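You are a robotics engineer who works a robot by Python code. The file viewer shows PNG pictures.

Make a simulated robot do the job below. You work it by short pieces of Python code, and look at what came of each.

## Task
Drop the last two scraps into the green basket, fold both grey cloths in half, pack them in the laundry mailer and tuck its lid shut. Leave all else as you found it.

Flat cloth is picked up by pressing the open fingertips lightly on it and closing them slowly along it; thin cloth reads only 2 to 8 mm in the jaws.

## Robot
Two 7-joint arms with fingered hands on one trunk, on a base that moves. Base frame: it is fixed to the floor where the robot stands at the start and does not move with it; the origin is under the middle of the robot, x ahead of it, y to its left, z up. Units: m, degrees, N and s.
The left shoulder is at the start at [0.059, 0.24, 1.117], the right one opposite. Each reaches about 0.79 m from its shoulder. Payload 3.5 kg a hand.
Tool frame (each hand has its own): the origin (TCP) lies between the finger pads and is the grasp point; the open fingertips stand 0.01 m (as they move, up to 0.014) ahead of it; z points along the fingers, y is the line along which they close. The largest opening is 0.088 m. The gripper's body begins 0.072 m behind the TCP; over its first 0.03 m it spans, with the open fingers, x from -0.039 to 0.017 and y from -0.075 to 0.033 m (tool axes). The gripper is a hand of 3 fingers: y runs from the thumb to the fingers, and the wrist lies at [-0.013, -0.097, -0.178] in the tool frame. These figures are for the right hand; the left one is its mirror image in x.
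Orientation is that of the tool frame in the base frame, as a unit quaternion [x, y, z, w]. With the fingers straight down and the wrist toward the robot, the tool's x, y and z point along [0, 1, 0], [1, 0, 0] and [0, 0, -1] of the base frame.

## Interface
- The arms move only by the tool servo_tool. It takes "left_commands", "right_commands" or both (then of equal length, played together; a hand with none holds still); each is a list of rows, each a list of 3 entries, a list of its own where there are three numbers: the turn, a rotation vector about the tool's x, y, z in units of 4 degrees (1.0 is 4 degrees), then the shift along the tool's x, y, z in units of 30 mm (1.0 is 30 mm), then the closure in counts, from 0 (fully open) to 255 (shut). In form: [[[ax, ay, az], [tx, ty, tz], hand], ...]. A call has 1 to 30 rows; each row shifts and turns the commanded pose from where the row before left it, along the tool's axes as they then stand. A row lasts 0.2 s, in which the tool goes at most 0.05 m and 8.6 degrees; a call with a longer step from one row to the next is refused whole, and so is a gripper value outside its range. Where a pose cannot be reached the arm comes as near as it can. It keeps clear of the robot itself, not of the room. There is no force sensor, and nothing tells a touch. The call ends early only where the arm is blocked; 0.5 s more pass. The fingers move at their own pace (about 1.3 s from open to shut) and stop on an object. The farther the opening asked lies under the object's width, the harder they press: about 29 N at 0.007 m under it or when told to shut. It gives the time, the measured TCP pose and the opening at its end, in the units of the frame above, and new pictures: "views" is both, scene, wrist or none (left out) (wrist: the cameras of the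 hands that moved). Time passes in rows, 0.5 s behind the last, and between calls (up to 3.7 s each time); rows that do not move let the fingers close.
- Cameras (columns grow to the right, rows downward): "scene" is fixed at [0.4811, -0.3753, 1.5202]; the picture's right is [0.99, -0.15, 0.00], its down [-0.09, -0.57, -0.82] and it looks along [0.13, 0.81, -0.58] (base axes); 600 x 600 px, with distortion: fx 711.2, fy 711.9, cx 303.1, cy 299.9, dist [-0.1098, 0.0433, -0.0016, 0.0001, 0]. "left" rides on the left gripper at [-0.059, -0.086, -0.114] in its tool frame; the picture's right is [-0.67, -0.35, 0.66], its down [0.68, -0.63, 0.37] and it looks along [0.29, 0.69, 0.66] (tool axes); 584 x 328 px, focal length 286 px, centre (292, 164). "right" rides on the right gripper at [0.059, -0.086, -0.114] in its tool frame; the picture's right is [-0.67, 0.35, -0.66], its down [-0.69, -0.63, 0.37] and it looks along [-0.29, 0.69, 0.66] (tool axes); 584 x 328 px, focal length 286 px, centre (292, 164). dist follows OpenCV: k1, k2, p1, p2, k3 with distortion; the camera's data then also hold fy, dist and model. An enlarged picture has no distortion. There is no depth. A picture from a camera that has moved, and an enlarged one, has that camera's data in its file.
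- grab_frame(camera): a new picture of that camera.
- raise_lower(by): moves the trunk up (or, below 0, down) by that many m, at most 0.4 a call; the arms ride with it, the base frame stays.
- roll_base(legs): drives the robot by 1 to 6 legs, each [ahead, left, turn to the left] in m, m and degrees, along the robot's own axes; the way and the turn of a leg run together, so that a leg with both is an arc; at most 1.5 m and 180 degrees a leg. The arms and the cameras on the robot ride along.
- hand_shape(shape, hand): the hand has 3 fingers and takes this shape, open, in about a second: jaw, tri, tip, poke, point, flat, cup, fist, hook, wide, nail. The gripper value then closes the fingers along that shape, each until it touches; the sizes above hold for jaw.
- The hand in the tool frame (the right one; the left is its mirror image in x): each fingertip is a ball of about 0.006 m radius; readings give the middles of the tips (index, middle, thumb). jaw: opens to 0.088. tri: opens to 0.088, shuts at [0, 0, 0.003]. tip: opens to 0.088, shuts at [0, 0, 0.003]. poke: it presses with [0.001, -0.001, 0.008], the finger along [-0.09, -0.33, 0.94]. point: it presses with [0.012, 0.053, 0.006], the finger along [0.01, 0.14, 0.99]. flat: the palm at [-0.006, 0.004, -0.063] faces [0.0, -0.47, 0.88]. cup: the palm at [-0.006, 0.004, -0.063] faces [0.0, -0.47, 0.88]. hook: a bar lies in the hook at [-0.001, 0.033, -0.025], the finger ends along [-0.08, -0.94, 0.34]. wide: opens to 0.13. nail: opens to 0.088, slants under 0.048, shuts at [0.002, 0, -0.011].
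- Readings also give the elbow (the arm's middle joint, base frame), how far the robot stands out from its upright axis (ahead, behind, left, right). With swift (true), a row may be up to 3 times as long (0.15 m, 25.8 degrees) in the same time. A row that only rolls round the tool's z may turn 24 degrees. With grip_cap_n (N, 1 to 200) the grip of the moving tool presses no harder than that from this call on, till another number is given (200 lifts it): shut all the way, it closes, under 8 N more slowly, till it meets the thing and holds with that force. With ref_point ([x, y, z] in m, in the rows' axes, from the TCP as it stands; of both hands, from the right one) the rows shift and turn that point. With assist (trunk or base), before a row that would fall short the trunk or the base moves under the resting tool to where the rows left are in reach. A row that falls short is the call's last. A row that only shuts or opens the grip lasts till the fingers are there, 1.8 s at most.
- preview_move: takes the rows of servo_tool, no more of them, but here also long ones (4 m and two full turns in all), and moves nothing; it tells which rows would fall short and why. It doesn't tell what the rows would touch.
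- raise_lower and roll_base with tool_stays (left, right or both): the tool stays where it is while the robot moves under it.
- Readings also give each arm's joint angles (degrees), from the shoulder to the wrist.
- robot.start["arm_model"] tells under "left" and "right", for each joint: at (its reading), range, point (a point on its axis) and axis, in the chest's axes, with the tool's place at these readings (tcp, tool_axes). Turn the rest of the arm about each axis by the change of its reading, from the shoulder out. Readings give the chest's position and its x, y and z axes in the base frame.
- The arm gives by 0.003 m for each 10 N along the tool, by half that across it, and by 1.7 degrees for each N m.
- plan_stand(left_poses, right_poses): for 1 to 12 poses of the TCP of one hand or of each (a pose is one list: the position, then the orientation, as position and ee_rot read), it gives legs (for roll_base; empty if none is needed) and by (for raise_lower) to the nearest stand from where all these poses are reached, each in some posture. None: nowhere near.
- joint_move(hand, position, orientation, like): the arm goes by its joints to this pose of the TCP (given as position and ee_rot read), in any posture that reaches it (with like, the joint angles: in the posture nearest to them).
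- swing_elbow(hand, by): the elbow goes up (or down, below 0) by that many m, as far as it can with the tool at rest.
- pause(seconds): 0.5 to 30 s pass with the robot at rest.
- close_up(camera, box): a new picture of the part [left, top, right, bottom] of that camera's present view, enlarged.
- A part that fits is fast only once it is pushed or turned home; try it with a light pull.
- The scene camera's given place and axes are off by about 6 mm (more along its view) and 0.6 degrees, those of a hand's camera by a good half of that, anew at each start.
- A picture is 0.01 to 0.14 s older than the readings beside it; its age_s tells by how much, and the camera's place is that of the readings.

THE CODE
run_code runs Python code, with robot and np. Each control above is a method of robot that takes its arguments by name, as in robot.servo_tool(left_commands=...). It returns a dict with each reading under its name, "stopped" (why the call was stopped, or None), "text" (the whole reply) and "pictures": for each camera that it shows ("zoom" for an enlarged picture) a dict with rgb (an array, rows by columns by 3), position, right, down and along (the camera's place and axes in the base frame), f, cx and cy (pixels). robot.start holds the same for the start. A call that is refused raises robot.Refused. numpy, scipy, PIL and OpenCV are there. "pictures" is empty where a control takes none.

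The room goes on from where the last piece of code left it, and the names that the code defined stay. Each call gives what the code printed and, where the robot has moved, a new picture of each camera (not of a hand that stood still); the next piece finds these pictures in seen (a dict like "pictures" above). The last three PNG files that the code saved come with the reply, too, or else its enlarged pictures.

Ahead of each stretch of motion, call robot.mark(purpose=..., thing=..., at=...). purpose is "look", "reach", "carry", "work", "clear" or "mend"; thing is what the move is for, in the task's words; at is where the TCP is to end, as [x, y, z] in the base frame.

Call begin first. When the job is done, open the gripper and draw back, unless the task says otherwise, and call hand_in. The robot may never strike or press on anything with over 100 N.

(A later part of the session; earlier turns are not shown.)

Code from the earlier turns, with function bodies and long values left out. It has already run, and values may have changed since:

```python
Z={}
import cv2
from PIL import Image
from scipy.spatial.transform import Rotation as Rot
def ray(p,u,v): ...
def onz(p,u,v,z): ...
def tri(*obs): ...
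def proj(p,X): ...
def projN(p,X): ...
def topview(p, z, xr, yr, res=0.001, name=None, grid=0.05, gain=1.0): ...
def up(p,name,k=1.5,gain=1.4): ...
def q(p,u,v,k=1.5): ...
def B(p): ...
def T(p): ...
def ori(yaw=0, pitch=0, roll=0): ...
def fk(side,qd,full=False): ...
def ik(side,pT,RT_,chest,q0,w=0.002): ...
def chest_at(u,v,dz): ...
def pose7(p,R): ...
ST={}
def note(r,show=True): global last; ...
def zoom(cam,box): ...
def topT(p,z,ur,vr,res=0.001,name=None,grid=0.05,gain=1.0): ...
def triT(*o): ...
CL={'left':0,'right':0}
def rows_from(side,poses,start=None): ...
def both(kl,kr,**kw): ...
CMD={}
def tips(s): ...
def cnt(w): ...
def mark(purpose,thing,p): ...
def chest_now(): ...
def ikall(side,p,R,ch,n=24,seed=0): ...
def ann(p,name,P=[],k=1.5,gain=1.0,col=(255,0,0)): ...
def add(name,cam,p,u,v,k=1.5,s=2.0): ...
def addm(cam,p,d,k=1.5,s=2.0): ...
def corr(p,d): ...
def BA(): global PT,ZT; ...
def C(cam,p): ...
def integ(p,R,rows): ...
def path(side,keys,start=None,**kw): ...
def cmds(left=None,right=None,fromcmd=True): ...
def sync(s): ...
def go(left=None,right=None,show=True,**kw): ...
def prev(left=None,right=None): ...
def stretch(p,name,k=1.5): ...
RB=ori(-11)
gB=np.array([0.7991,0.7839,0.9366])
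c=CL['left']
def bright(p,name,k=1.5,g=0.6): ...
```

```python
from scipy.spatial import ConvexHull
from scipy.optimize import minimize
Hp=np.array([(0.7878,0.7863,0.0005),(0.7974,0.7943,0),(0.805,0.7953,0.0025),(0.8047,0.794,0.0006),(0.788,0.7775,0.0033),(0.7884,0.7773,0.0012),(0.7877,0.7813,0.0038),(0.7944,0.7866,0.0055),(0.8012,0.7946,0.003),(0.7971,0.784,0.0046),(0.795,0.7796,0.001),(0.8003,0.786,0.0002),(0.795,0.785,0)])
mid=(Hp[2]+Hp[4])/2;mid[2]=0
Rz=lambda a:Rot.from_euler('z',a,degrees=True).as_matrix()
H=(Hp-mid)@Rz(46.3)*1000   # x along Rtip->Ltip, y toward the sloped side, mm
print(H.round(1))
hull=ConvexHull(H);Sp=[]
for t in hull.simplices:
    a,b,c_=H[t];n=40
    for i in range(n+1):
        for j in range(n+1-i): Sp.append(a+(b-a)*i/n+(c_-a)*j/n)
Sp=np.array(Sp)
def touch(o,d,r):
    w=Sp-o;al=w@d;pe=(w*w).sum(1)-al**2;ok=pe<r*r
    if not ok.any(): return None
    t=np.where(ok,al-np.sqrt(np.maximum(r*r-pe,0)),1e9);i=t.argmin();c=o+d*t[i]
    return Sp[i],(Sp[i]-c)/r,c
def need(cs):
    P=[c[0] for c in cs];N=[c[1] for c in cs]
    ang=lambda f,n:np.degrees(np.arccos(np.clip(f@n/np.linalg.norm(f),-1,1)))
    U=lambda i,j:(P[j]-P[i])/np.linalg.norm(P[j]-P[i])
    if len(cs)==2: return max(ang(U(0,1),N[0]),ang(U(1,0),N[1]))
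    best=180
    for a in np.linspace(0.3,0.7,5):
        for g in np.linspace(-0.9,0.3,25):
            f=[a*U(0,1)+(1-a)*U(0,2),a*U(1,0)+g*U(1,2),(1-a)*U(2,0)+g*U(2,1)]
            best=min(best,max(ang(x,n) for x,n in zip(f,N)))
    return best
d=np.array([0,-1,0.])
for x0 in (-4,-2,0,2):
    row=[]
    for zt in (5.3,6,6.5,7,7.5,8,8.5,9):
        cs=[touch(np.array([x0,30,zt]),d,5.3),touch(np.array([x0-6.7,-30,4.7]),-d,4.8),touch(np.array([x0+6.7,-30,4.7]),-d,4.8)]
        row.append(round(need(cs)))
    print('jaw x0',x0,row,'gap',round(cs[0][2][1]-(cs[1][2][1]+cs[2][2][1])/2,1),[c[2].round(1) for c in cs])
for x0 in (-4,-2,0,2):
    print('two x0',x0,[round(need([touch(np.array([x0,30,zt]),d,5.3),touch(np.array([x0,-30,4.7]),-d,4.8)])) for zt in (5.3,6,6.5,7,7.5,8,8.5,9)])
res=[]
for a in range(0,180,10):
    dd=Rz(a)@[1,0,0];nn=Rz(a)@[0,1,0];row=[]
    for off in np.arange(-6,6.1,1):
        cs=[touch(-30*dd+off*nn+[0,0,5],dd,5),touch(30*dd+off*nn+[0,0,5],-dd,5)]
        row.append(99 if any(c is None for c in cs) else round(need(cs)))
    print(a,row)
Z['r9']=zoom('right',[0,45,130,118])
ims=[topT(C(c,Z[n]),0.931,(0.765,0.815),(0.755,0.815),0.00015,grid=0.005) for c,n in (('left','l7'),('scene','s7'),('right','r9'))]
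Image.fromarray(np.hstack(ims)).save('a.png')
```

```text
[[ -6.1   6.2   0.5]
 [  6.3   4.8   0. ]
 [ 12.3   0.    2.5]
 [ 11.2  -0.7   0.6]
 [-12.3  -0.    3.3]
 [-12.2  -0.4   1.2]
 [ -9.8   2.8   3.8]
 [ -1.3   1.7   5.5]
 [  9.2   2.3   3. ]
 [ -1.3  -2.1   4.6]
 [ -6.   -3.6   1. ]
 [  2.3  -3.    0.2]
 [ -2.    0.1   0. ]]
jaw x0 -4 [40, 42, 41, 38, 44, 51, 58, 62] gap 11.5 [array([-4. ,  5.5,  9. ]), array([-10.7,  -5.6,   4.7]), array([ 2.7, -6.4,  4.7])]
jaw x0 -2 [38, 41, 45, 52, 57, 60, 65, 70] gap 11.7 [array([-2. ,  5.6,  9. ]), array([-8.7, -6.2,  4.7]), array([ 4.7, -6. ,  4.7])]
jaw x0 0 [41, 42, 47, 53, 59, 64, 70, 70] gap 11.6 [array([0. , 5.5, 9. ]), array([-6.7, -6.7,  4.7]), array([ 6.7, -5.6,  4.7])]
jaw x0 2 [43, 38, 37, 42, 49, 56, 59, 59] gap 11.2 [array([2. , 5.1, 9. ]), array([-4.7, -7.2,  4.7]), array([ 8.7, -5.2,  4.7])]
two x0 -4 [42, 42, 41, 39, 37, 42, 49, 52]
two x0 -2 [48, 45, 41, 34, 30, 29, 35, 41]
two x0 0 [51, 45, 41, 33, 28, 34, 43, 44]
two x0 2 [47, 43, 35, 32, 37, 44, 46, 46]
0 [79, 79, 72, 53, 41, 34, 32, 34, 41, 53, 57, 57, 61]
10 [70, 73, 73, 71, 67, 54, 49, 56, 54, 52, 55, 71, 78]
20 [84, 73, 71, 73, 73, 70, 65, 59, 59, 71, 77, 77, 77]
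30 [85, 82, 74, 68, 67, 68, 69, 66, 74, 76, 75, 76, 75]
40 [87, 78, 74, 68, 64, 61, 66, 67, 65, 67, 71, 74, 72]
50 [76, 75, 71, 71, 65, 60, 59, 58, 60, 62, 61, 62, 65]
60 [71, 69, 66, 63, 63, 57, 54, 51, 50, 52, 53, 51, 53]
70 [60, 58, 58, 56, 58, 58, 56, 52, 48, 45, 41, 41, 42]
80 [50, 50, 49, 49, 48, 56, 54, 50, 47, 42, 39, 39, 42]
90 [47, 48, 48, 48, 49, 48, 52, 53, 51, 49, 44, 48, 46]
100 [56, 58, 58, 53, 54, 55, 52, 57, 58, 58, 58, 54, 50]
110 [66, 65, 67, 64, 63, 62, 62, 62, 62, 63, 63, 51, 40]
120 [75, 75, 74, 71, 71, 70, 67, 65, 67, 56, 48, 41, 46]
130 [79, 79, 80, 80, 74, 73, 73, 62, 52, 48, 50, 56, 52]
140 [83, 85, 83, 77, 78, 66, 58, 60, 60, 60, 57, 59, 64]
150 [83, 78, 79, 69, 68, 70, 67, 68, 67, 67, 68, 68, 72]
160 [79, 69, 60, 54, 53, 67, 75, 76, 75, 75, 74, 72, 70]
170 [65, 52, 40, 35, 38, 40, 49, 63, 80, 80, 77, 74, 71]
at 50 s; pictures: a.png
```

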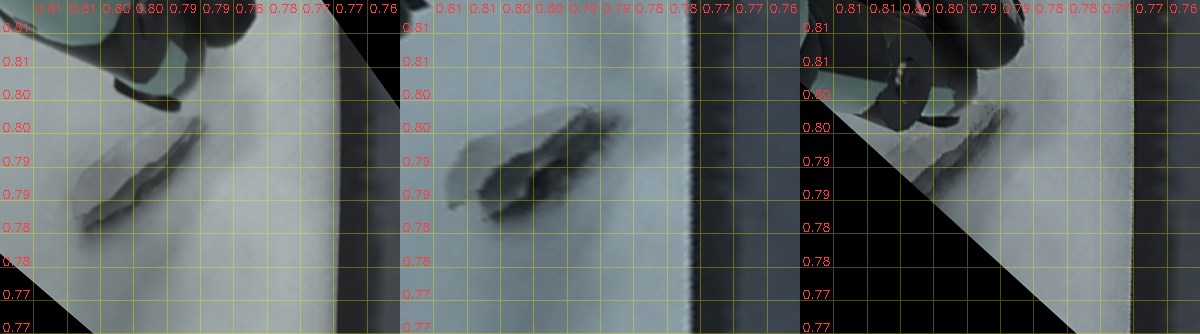

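```python
RB=ori(40,12);c=cnt(0.014)
hB=np.array([0.788,0.7943,0.948])
pa=[(p,R,c) for p,R,_ in path('left',[(hB,RB,c)],w=8.4)]
if prev(left=pa):
    mark('mend','second scrap',hB)
    note(robot.hand_shape(shape='tip',hand='left'),False);CL['left']=0
    go(left=pa,grip_cap_n=200);print(ST['left']['tips'])
    Z['l7']=zoom('left',[240,170,390,280]);Z['s7']=zoom('scene',[215,120,285,190])
    tl=list(tips('left'));E=[(0.7811,0.8026,0.9323),(0.7966,0.7848,0.9315),(0.7892,0.7958,0.9345)]
    ann(C('left',Z['l7']),'a.png',tl+E,gain=1.2);ann(C('scene',Z['s7']),'b.png',tl+E,gain=1.2)
```

```text
left p [0.7883 0.7941 0.9478] yaw,pitch,roll [40.  12.1 -0.1] w 0.0136 q [34.9, 33.6, -33.0, 109.8, 46.3, -133.5, 124.5] el [0.49 0.92 1.02]
right p [0.6786 0.5146 1.2446] yaw,pitch,roll [-0.2 -0.1  0.1] w 0.0876 q [129.4, 53.7, -85.2, 116.4, -117.9, 97.3, -118.5] el [0.53 0.22 1.45]
t 52.9 stopped None base uv [0.275 0.548] 13.5 chest [0.267 0.551 1.224]
left err mm [ 0.3 -0.2 -0.2] deg 0.18 tips [[0.7979, 0.8023, 0.9482], [0.7749, 0.7938, 0.9857], [0.7779, 0.7859, 0.9412]]
[[ 0.0001  0.0124  0.0023]
 [ 0.0083 -0.0023 -0.0393]
 [ 0.0004 -0.0143  0.0037]]
at 53 s; pictures: scene, left, a.png, b.png
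```

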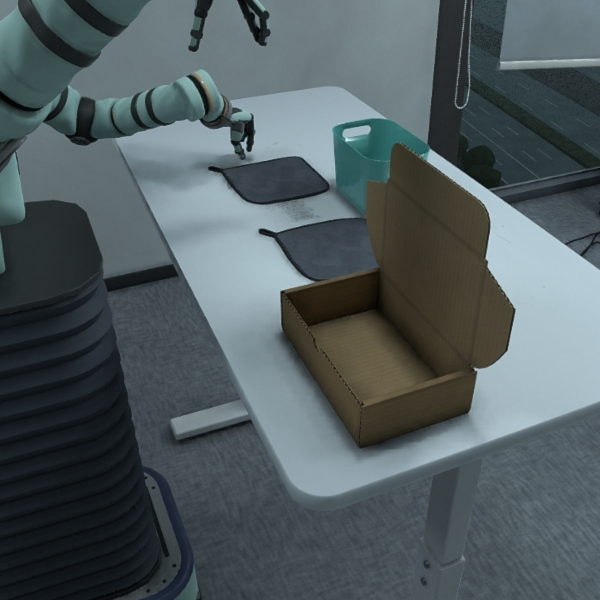

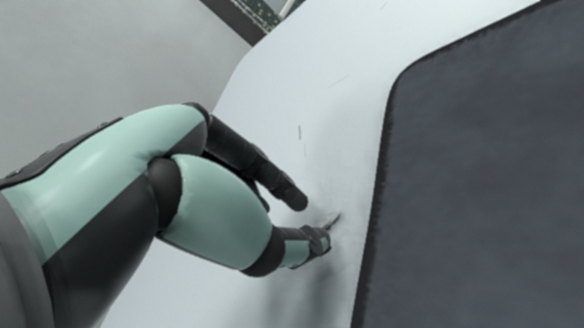

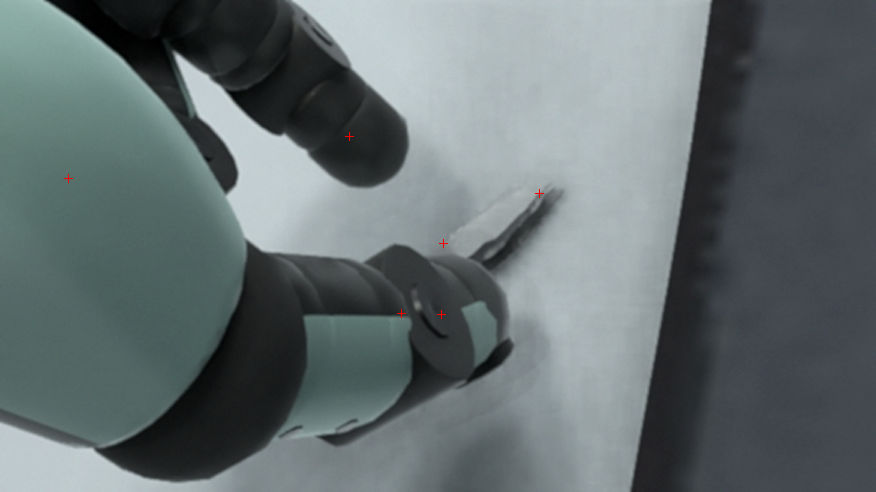

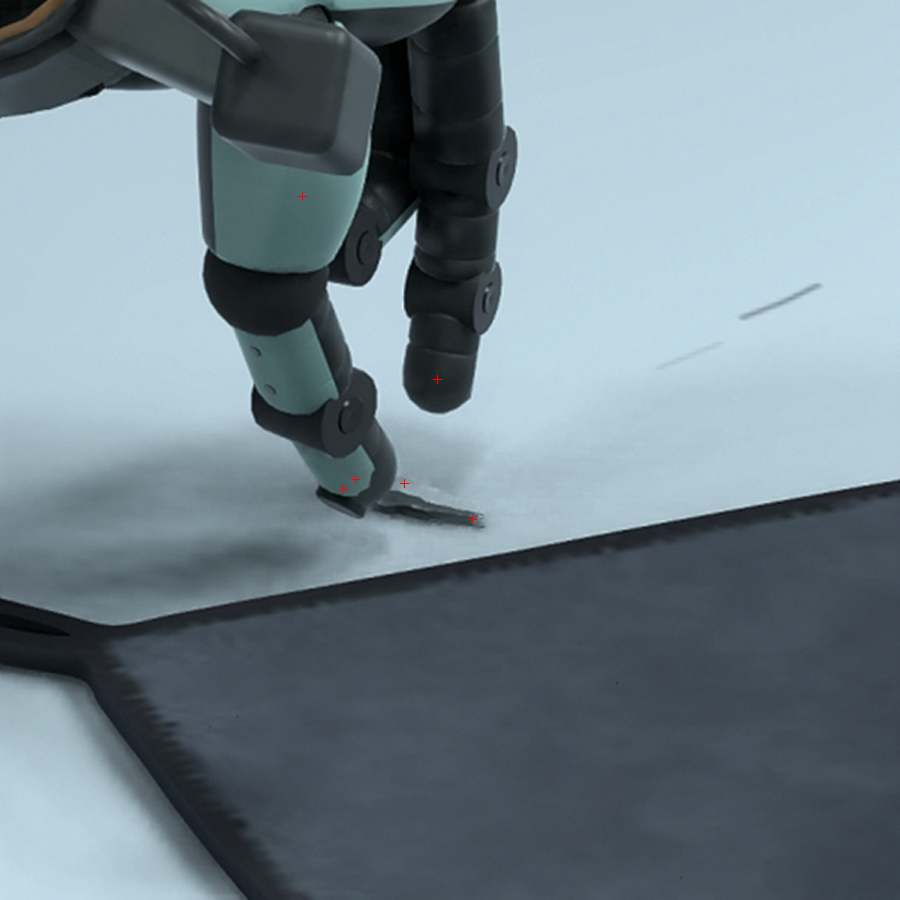

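```python
RB=ori(40,6);gB=np.array([0.789,0.7947,0.9378]);c=CL['left']
go(left=[(gB+[0,0,0.005],ori(40,9),c),(gB+[0,0,0.001],RB,c),(gB,RB,c),(gB,RB,c),(gB,RB,250),(gB,RB,250)],grip_cap_n=3);print(ST['left']['tips'])
Z['l7']=zoom('left',[260,180,370,260]);Z['s7']=zoom('scene',[228,135,272,179])
bright(Z['l7'],'a.png',g=0.7);bright(Z['s7'],'b.png',g=0.7)
```

```text
left p [0.7901 0.7935 0.9393] yaw,pitch,roll [39.9  5.8 -0. ] w 0.0028 q [35.2, 32.7, -29.9, 106.9, 51.5, -132.5, 122.1] el [0.49 0.92 1.02]
right p [0.6784 0.5145 1.2447] yaw,pitch,roll [-0.2 -0.   0. ] w 0.0876 q [129.4, 53.7, -85.2, 116.4, -117.9, 97.3, -118.5] el [0.53 0.22 1.45]
t 55.1 stopped None base uv [0.275 0.548] 13.5 chest [0.267 0.551 1.224]
left err mm [ 1.1 -1.2  1.5] deg 0.23 tips [[0.7927, 0.7949, 0.9376], [0.7802, 0.7943, 0.9827], [0.786, 0.79, 0.9376]]
[[-0.0006  0.0027  0.002 ]
 [ 0.0069 -0.0027 -0.0439]
 [-0.0001 -0.0056  0.0011]]
at 55 s; pictures: scene, left, a.png, b.png
```

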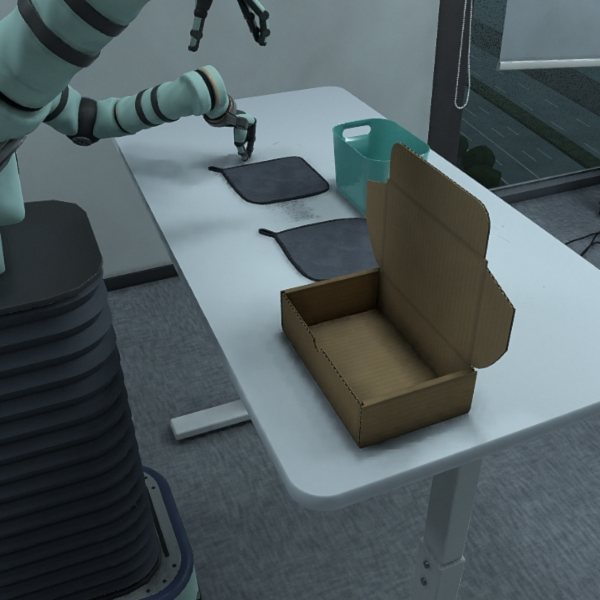

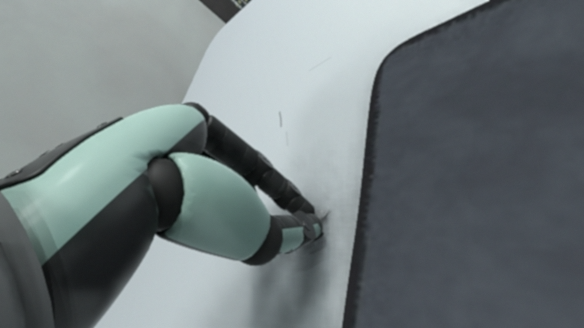

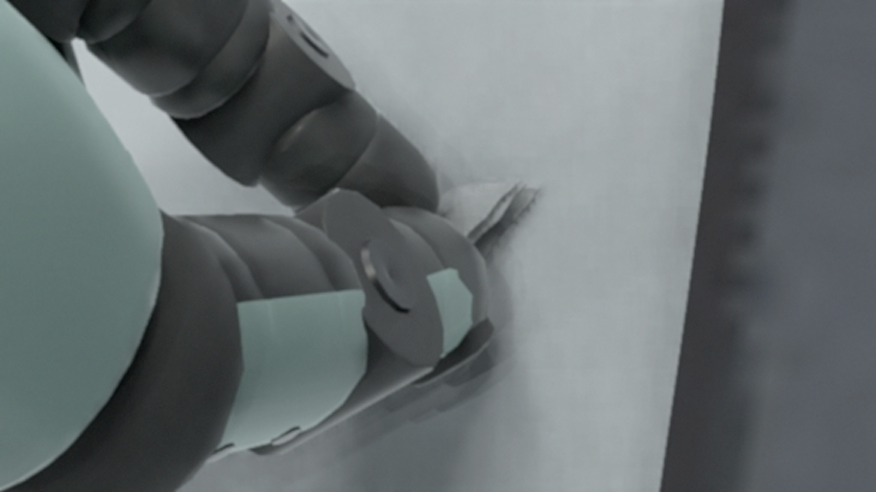

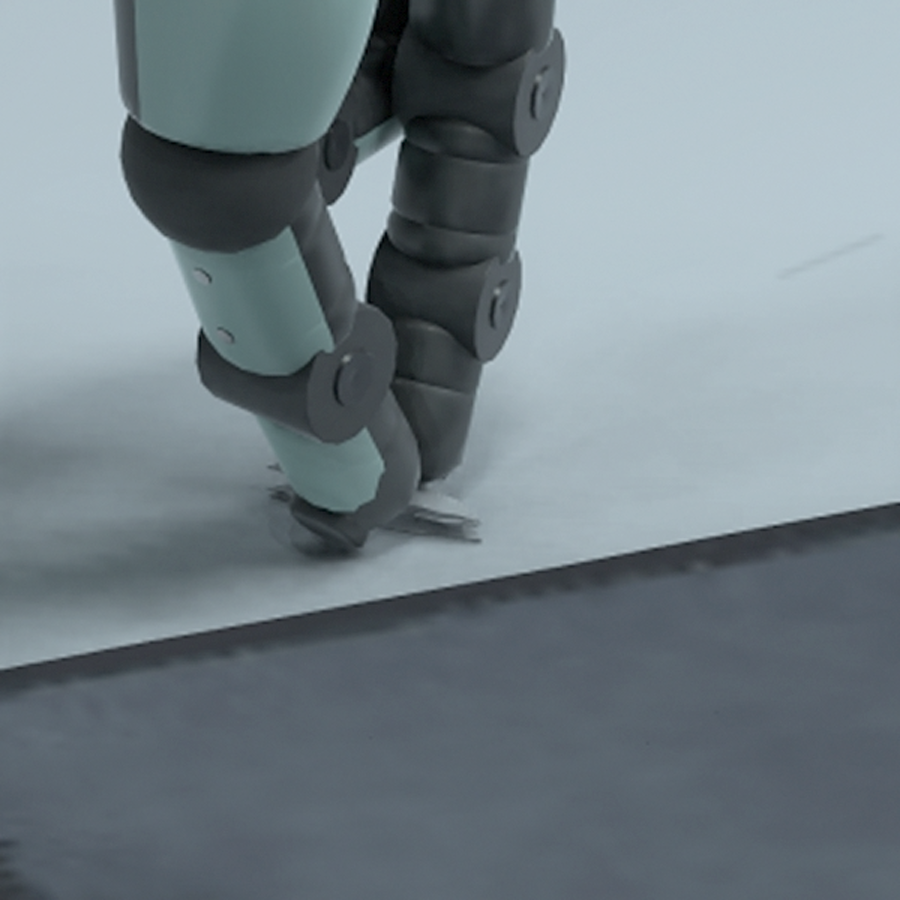

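```python
gB=np.array([0.7885,0.795,0.9355]);c=cnt(0.011)
go(left=[(CMD['left'][0],RB,c),(gB,RB,c),(gB,RB,c),(gB,RB,cnt(0.005)),(gB,RB,cnt(0.005))],grip_cap_n=2);print(ST['left']['tips'])
Z['l7']=zoom('left',[260,180,370,260]);Z['s7']=zoom('scene',[228,135,272,179]);Z['r7']=zoom('right',[0,45,60,90])
bright(Z['l7'],'a.png',g=0.7);bright(Z['s7'],'b.png',g=0.7);bright(Z['r7'],'c.png',g=0.7)
```

```text
left p [0.7897 0.7941 0.9394] yaw,pitch,roll [39.9  5.8 -0.1] w 0.0075 q [35.0, 32.8, -29.9, 107.0, 51.4, -132.3, 122.1] el [0.49 0.92 1.02]
right p [0.679  0.5133 1.2445] yaw,pitch,roll [-0.2 -0.   0. ] w 0.0876 q [129.3, 53.7, -85.2, 116.3, -117.9, 97.3, -118.6] el [0.53 0.22 1.45]
t 57.3 stopped None base uv [0.275 0.548] 13.5 chest [0.266 0.55  1.224]
left err mm [ 1.2 -0.9  3.9] deg 0.24 tips [[0.7958, 0.7967, 0.9371], [0.7794, 0.7956, 0.9818], [0.7835, 0.7882, 0.9359]]
[[-0.0018  0.0061  0.0029]
 [ 0.0077 -0.0026 -0.0429]
 [-0.0005 -0.0089  0.0026]]
at 57 s; pictures: scene, left, a.png, b.png, c.png
```

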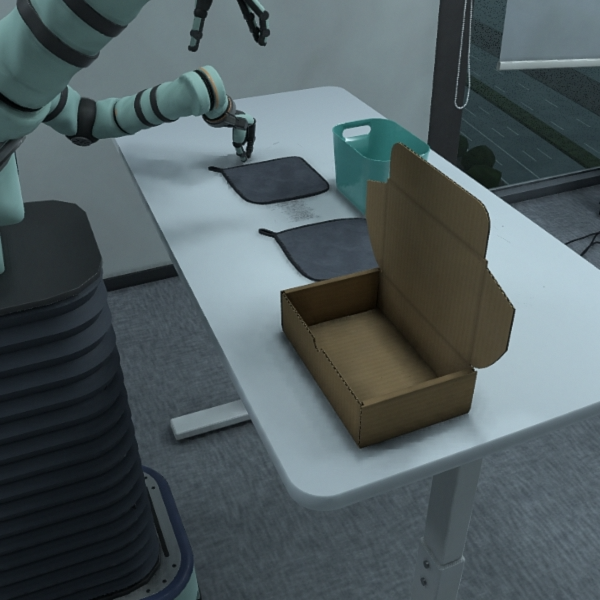

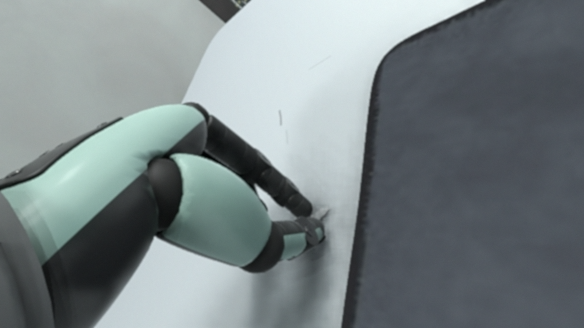

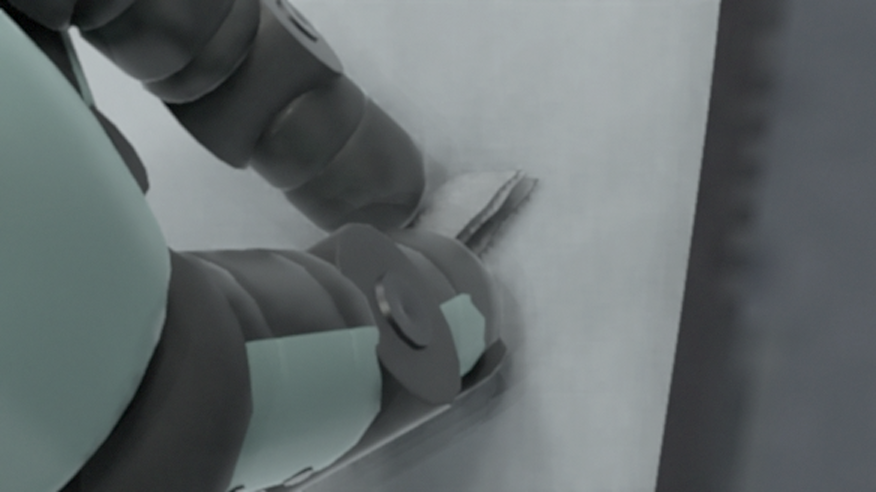

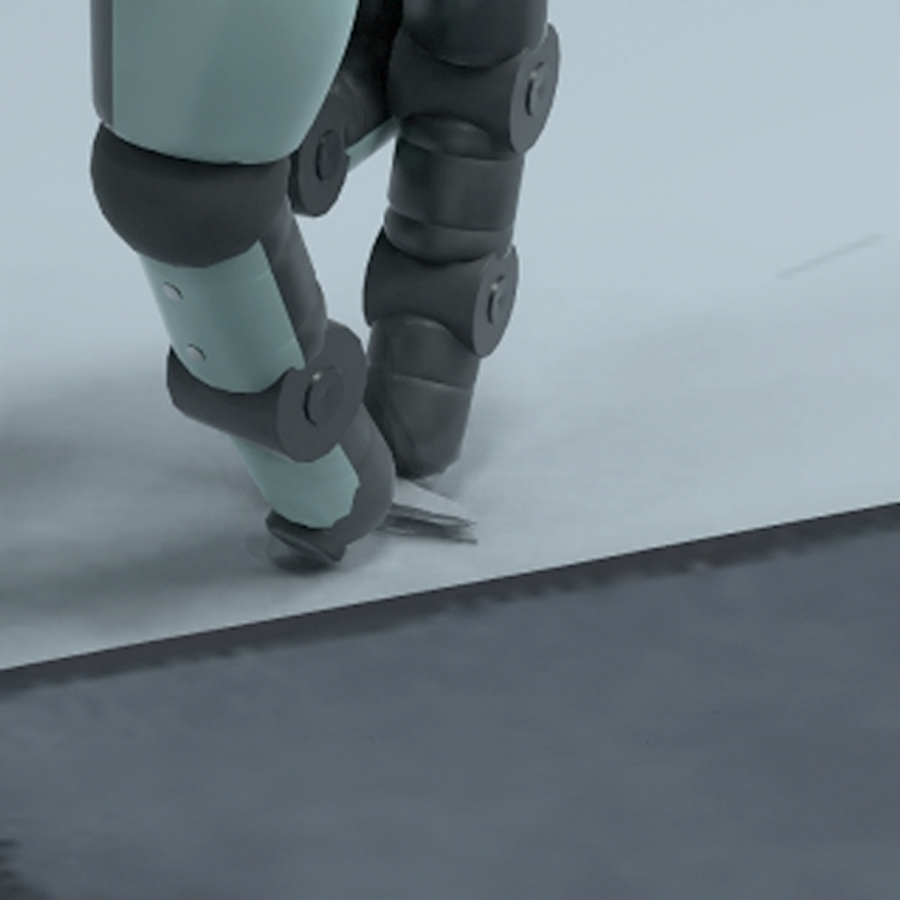

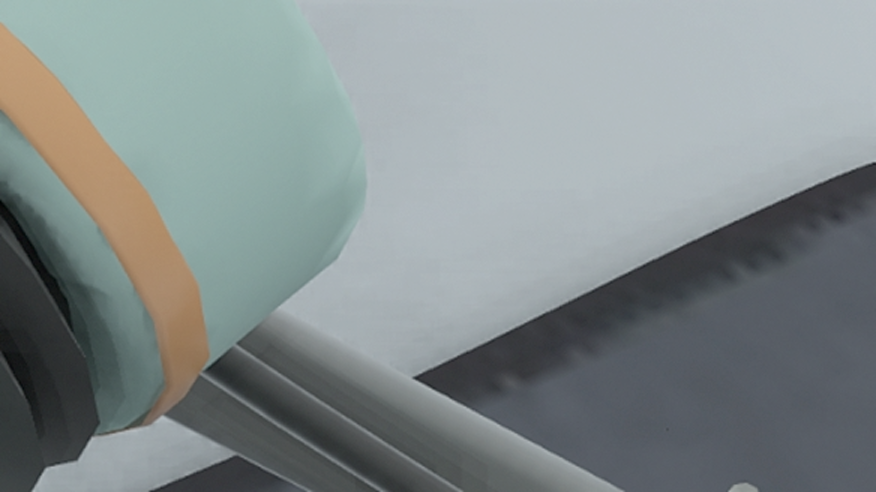

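```python
c=CL['left']
go(left=[(gB+[0.0005,-0.0004,dz],RB,c) for dz in (0.003,0.006,0.011,0.018)]);print(ST['left']['tips'])
Z['l7']=zoom('left',[260,180,390,280]);Z['s7']=zoom('scene',[228,130,277,179])
bright(Z['l7'],'a.png',g=0.7);bright(Z['s7'],'b.png',g=0.7)
```

```text
left p [0.7894 0.7938 0.9525] yaw,pitch,roll [39.9  5.8 -0. ] w 0.003 q [35.4, 31.5, -27.5, 108.3, 53.5, -136.7, 122.3] el [0.5  0.92 1.02]
right p [0.6803 0.5143 1.2451] yaw,pitch,roll [-0.2 -0.   0. ] w 0.0876 q [129.4, 53.7, -85.2, 116.4, -117.9, 97.4, -118.5] el [0.53 0.22 1.45]
t 58.5 stopped None base uv [0.275 0.548] 13.5 chest [0.268 0.552 1.224]
left err mm [ 0.4 -0.8 -1. ] deg 0.23 tips [[0.7966, 0.7985, 0.9495], [0.7793, 0.7948, 0.9919], [0.783, 0.7885, 0.9485]]
[[-0.0011  0.0082  0.0038]
 [ 0.0072 -0.0031 -0.0399]
 [ 0.     -0.0086  0.0031]]
at 59 s; pictures: scene, left, a.png, b.png
```

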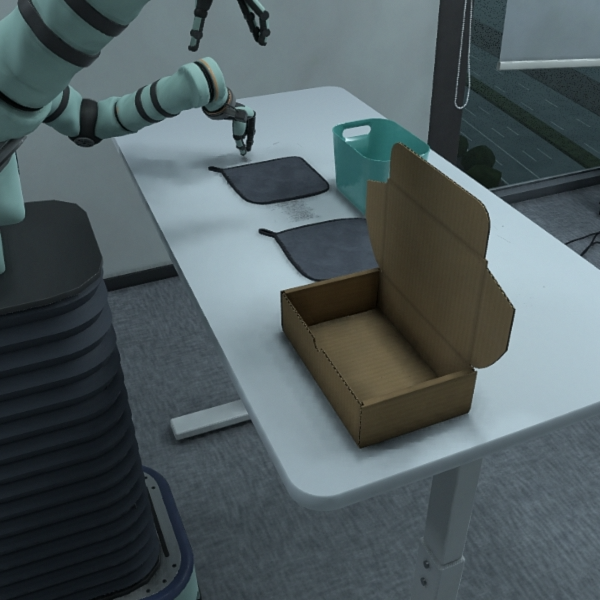

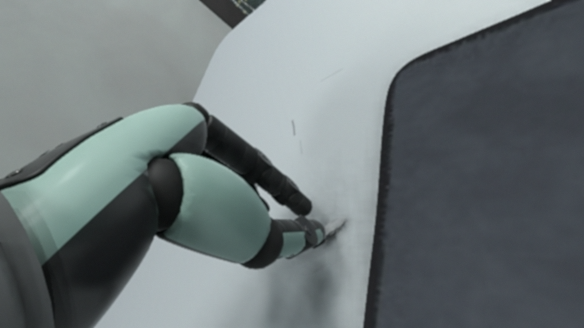

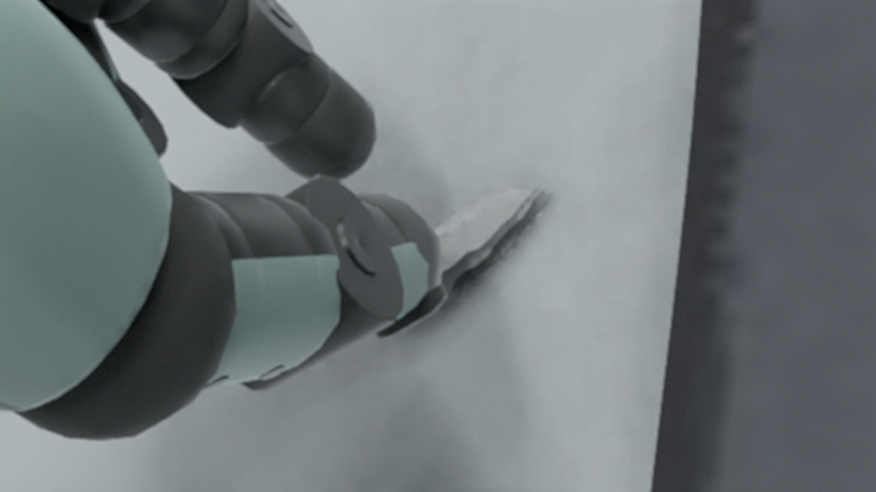

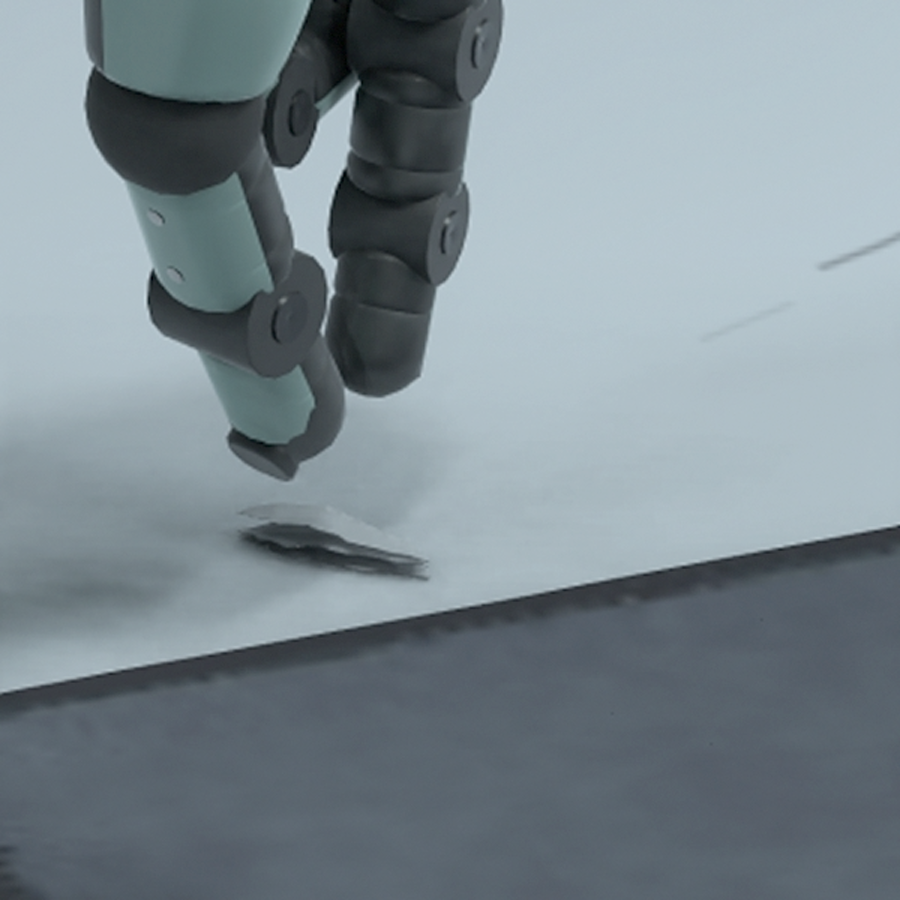

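```python
p0=CMD['left'][0];hB=np.array([0.7888,0.7945,0.953])
seq=[(hB,ori(34,2),247),(hB,ori(27,0),247)]+[(hB,ori(a,0),247) for a in (6,-16,-38,-60)]
seq2=[(hB,ori(a,0),cnt(0.012)) for a in (-82,-104,-126,-138)]+[(hB+[0,0,-0.006],ori(-140,-7.5),cnt(0.012))]
print(prev(left=[(hB,ori(34,2),247),(hB,ori(27,0),247)]+[(hB,ori(a,0),247) for a in (6,-16,-38,-60)]+seq2))
ims=[topT(C(c_,Z[n]),0.931,(0.765,0.815),(0.765,0.82),0.00012,grid=0.005) for c_,n in (('left','l7'),('scene','s7'))]
Image.fromarray(np.hstack(ims)).save('a.png')
print(triT(q(C('left',Z['l7']),541,190),q(C('scene',Z['s7']),427,562)),[T(onz(*q(C('scene',Z['s7']),u,v),z)).round(4) for u,v,z in [(427,562,0.9315),(239,513,0.9323),(320,505,0.9345)]])
```

```text
True
(array([0.7938, 0.7805, 0.9329]), [0.0003, 0.0003]) [array([0.7951, 0.7834, 0.9315]), array([0.7799, 0.803 , 0.9323]), array([0.7873, 0.7965, 0.9345])]
at 59 s; pictures: scene, a.png
```

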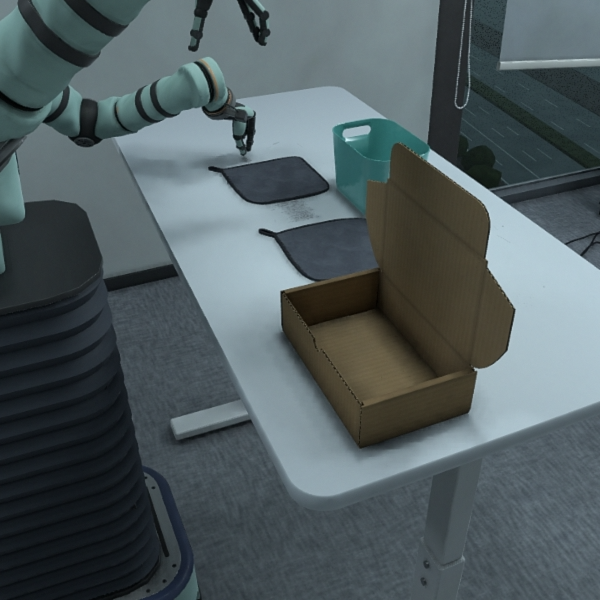

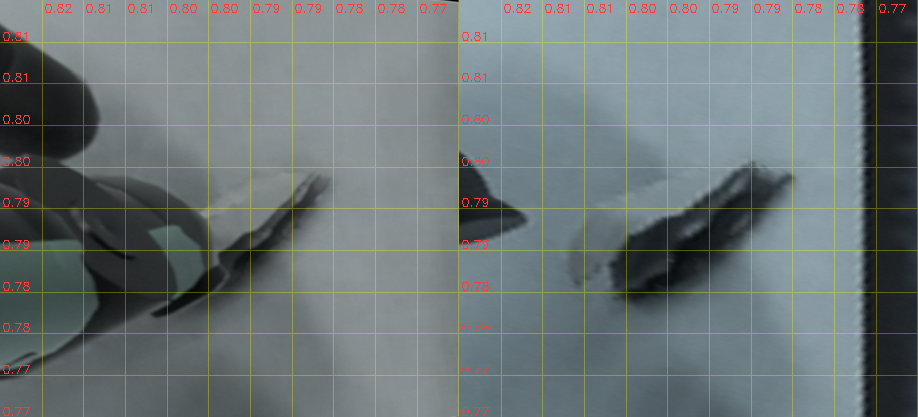

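```python
hB=np.array([0.7858,0.7923,0.953])
mark('mend','second scrap',hB)
seq=[(hB,ori(34,2),248),(hB,ori(27,0),248)]+[(hB,ori(a,0),248) for a in (6,-16,-38,-60)]
go(left=seq);print(ST['left']['tips'])
c=cnt(0.011)
seq2=[(hB,ori(a,0),c) for a in (-82,-104,-126,-139)]+[(hB+[0,0,-0.007],ori(-141,-7.5),c)]
go(left=seq2);print(ST['left']['tips'])
Z['l7']=zoom('left',[260,180,390,280]);Z['s7']=zoom('scene',[228,130,277,179])
tl=list(tips('left'));E=[(0.779,0.801,0.9323),(0.7943,0.782,0.9315),(0.787,0.7935,0.9345)]
ann(C('left',Z['l7']),'a.png',tl+E,gain=1.2);ann(C('scene',Z['s7']),'b.png',tl+E,gain=1.2);
```

```text
left p [0.7872 0.7927 0.9524] yaw,pitch,roll [-59.8   0.3   0. ] w 0.0012 q [37.4, 51.2, -24.2, 92.7, 103.5, -83.8, -7.9] el [0.49 1.   1.08]
right p [0.6798 0.5154 1.2445] yaw,pitch,roll [-0.2 -0.1  0.1] w 0.0876 q [129.4, 53.7, -85.2, 116.4, -117.9, 97.3, -118.5] el [0.53 0.22 1.45]
t 60.8 stopped None base uv [0.275 0.548] 13.5 chest [0.268 0.551 1.224]
left err mm [ 1.4  0.4 -0.6] deg 0.35 tips [[0.789, 0.7862, 0.9494], [0.7918, 0.7992, 0.9923], [0.7826, 0.7994, 0.9499]]
[[-0.0018  0.0065  0.003 ]
 [ 0.0072 -0.0031 -0.0399]
 [-0.0006 -0.0081  0.0025]]
left p [0.7866 0.7927 0.9451] yaw,pitch,roll [-141.    -7.6   -0.1] w 0.0114 q [59.6, 39.5, -38.7, 61.5, 140.3, -138.4, -59.3] el [0.58 0.92 1.13]
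right p [0.6791 0.5151 1.2437] yaw,pitch,roll [-0.2 -0.   0. ] w 0.0876 q [129.4, 53.7, -85.1, 116.5, -117.9, 97.4, -118.4] el [0.53 0.22 1.45]
t 62.2 stopped None base uv [0.275 0.548] 13.5 chest [0.268 0.552 1.224]
left err mm [ 0.8  0.4 -0.9] deg 0.16 tips [[0.778, 0.7855, 0.9406], [0.7895, 0.7856, 0.985], [0.7967, 0.7998, 0.9436]]
[[ 0.0001  0.0117  0.003 ]
 [ 0.0072 -0.0031 -0.0399]
 [ 0.0008 -0.012   0.0031]]
at 62 s; pictures: scene, left, a.png, b.png
```

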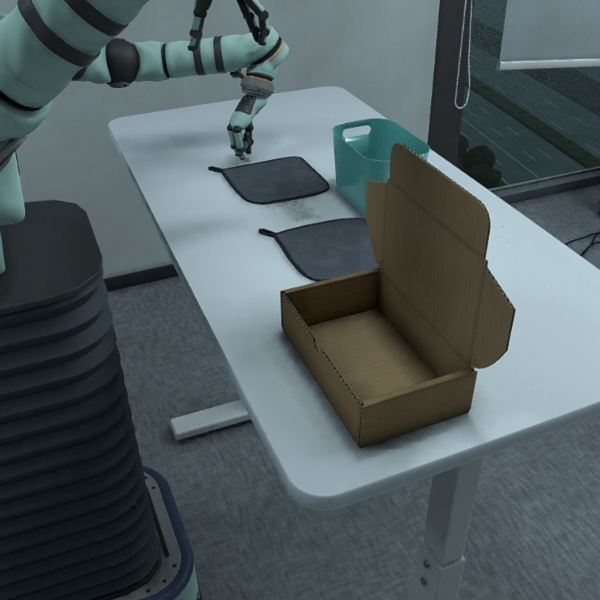

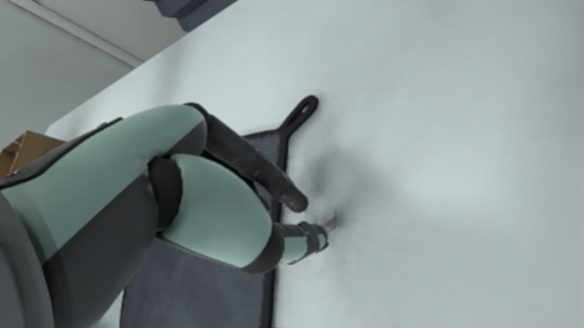

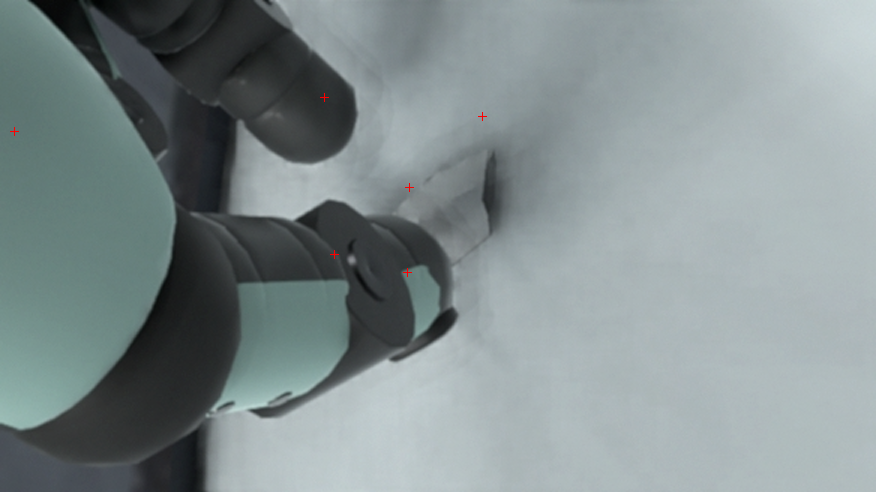

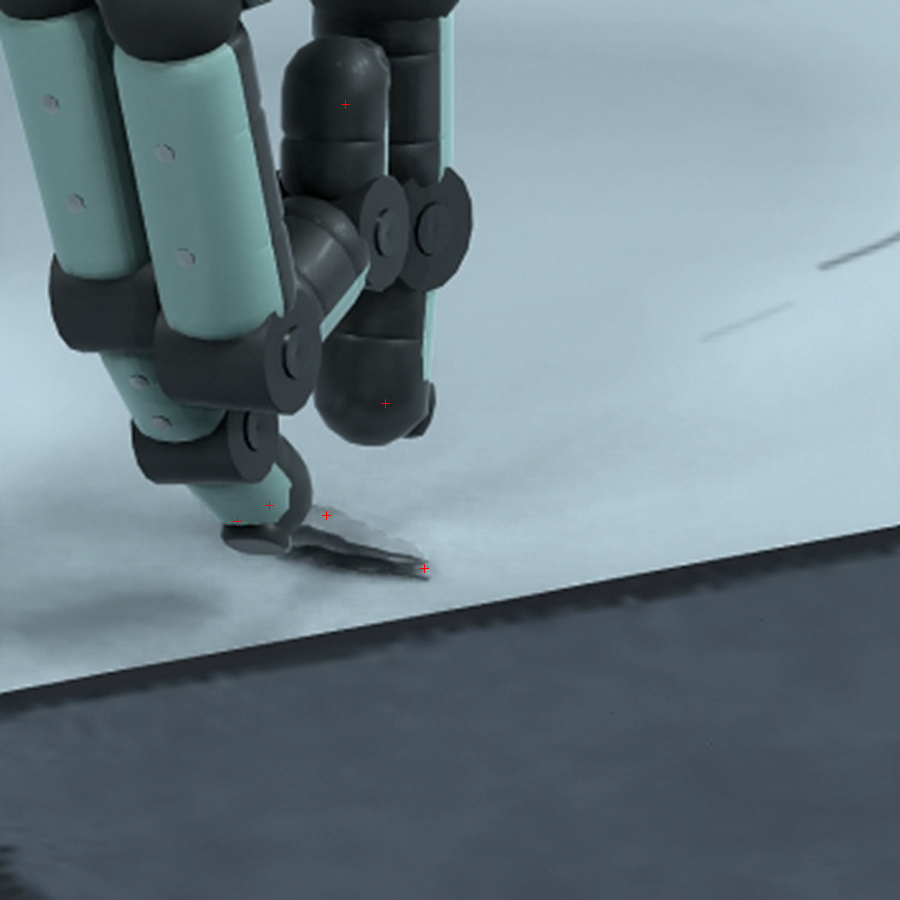

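```python
L8,S8=C('left',Z['l7']),C('scene',Z['s7'])
print('Rtip',triT(q(L8,490,151),q(S8,239,513)),[T(onz(*q(L8,490,151),z)).round(4) for z in (0.931,0.9323)])
print('P1',[T(onz(*q(L8,491,234),z)).round(4) for z in (0.928,0.9295)])
print('index',triT(q(L8,307,110),q(S8,262,488)),'thumb',triT(q(L8,393,275),q(S8,372,388)))
print(tl)
```

```text
Rtip (array([0.7814, 0.8026, 0.9323]), [0.0015, 0.0015]) [array([0.7826, 0.8014, 0.931 ]), array([0.7828, 0.8021, 0.9323])]
P1 [array([0.7912, 0.8003, 0.928 ]), array([0.7913, 0.8011, 0.9295])]
index (array([0.7785, 0.7853, 0.9427]), [0.0013, 0.0013]) thumb (array([0.7963, 0.7997, 0.9457]), [0.001, 0.001])
[array([0.778 , 0.7855, 0.9406]), array([0.7895, 0.7856, 0.985 ]), array([0.7967, 0.7998, 0.9436])]
at 62 s; pictures: none, as the robot has not moved
```

```python
RB=CMD['left'][1];gB=np.array([0.7863,0.7929,0.938]);c=CL['left']
go(left=[(gB+[0,0,0.003],RB,c),(gB,RB,c),(gB,RB,c),(gB,RB,249),(gB,RB,249)],grip_cap_n=2);print(ST['left']['tips'])
Z['l7']=zoom('left',[260,180,370,260]);Z['s7']=zoom('scene',[228,135,272,179])
bright(Z['l7'],'a.png',g=0.7);bright(Z['s7'],'b.png',g=0.7)
```

```text
left p [0.7874 0.7917 0.937 ] yaw,pitch,roll [-140.8   -7.4   -0.3] w 0.0062 q [59.1, 38.7, -38.3, 60.3, 139.0, -137.9, -60.6] el [0.58 0.91 1.12]
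right p [0.6781 0.5133 1.2444] yaw,pitch,roll [-0.2 -0.   0. ] w 0.0876 q [129.4, 53.7, -85.2, 116.5, -117.9, 97.4, -118.5] el [0.53 0.22 1.45]
t 63.7 stopped None base uv [0.275 0.548] 13.5 chest [0.268 0.551 1.225]
left err mm [ 1.1 -1.2 -1. ] deg 0.36 tips [[0.782, 0.7889, 0.9346], [0.7905, 0.7847, 0.9787], [0.7921, 0.7956, 0.9361]]
[[-0.0012  0.0062  0.0016]
 [ 0.0072 -0.0033 -0.0417]
 [ 0.     -0.0059  0.0017]]
at 64 s; pictures: scene, left, a.png, b.png
```

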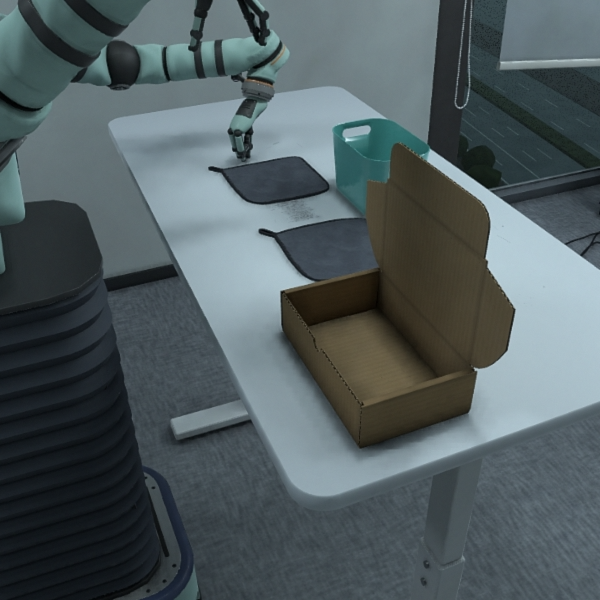

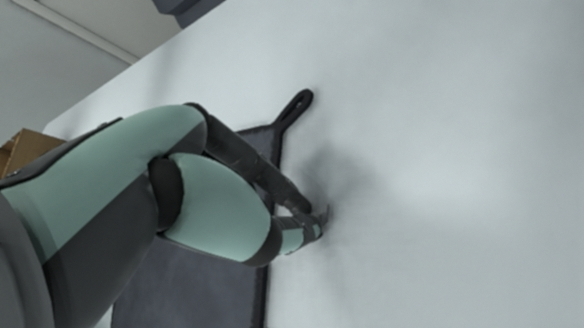

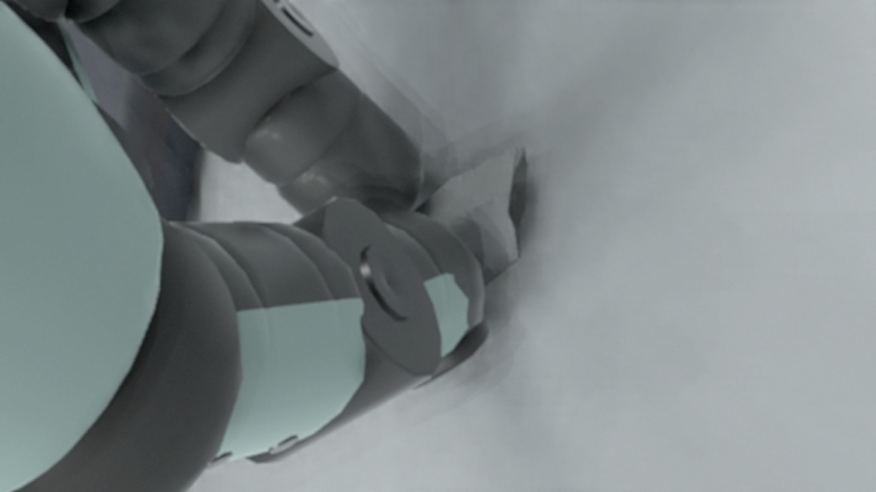

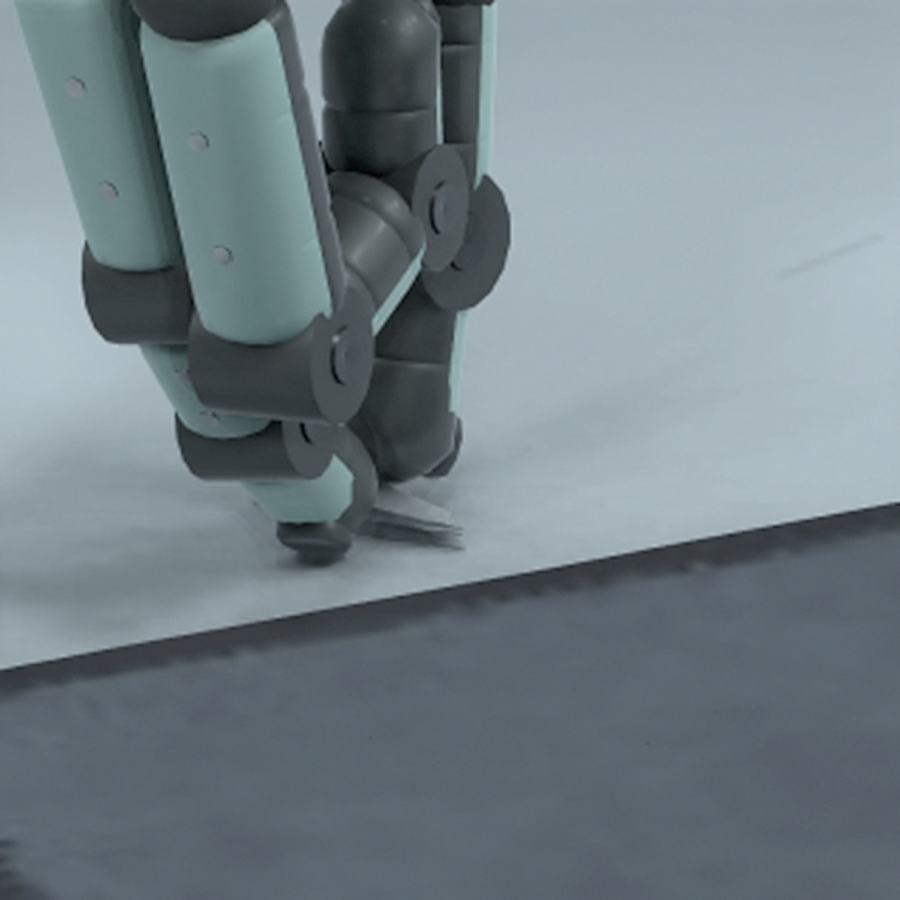

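```python
c=CL['left']
go(left=[(gB+[0.0005,-0.0005,dz],RB,c) for dz in (0.003,0.008,0.016)]);print(ST['left']['tips'])
Z['l7']=zoom('left',[260,180,390,280]);Z['s7']=zoom('scene',[228,130,277,179])
bright(Z['l7'],'a.png',g=0.7);bright(Z['s7'],'b.png',g=0.7)
```

```text
left p [0.7861 0.7932 0.954 ] yaw,pitch,roll [-141.    -7.6   -0.1] w 0.0035 q [60.4, 40.4, -39.5, 62.3, 142.1, -138.7, -58.2] el [0.58 0.92 1.13]
right p [0.6789 0.5163 1.2455] yaw,pitch,roll [-0.2 -0.   0. ] w 0.0876 q [129.4, 53.7, -85.1, 116.5, -117.9, 97.4, -118.4] el [0.54 0.22 1.45]
t 64.8 stopped None base uv [0.275 0.548] 13.5 chest [0.268 0.551 1.224]
left err mm [-0.7  0.8  0. ] deg 0.16 tips [[0.7808, 0.7896, 0.9496], [0.7887, 0.7871, 0.9941], [0.7924, 0.7976, 0.9533]]
[[-0.0006  0.0069  0.0035]
 [ 0.0063 -0.0035 -0.04  ]
 [ 0.0005 -0.0075  0.0017]]
at 65 s; pictures: scene, left, a.png, b.png
```

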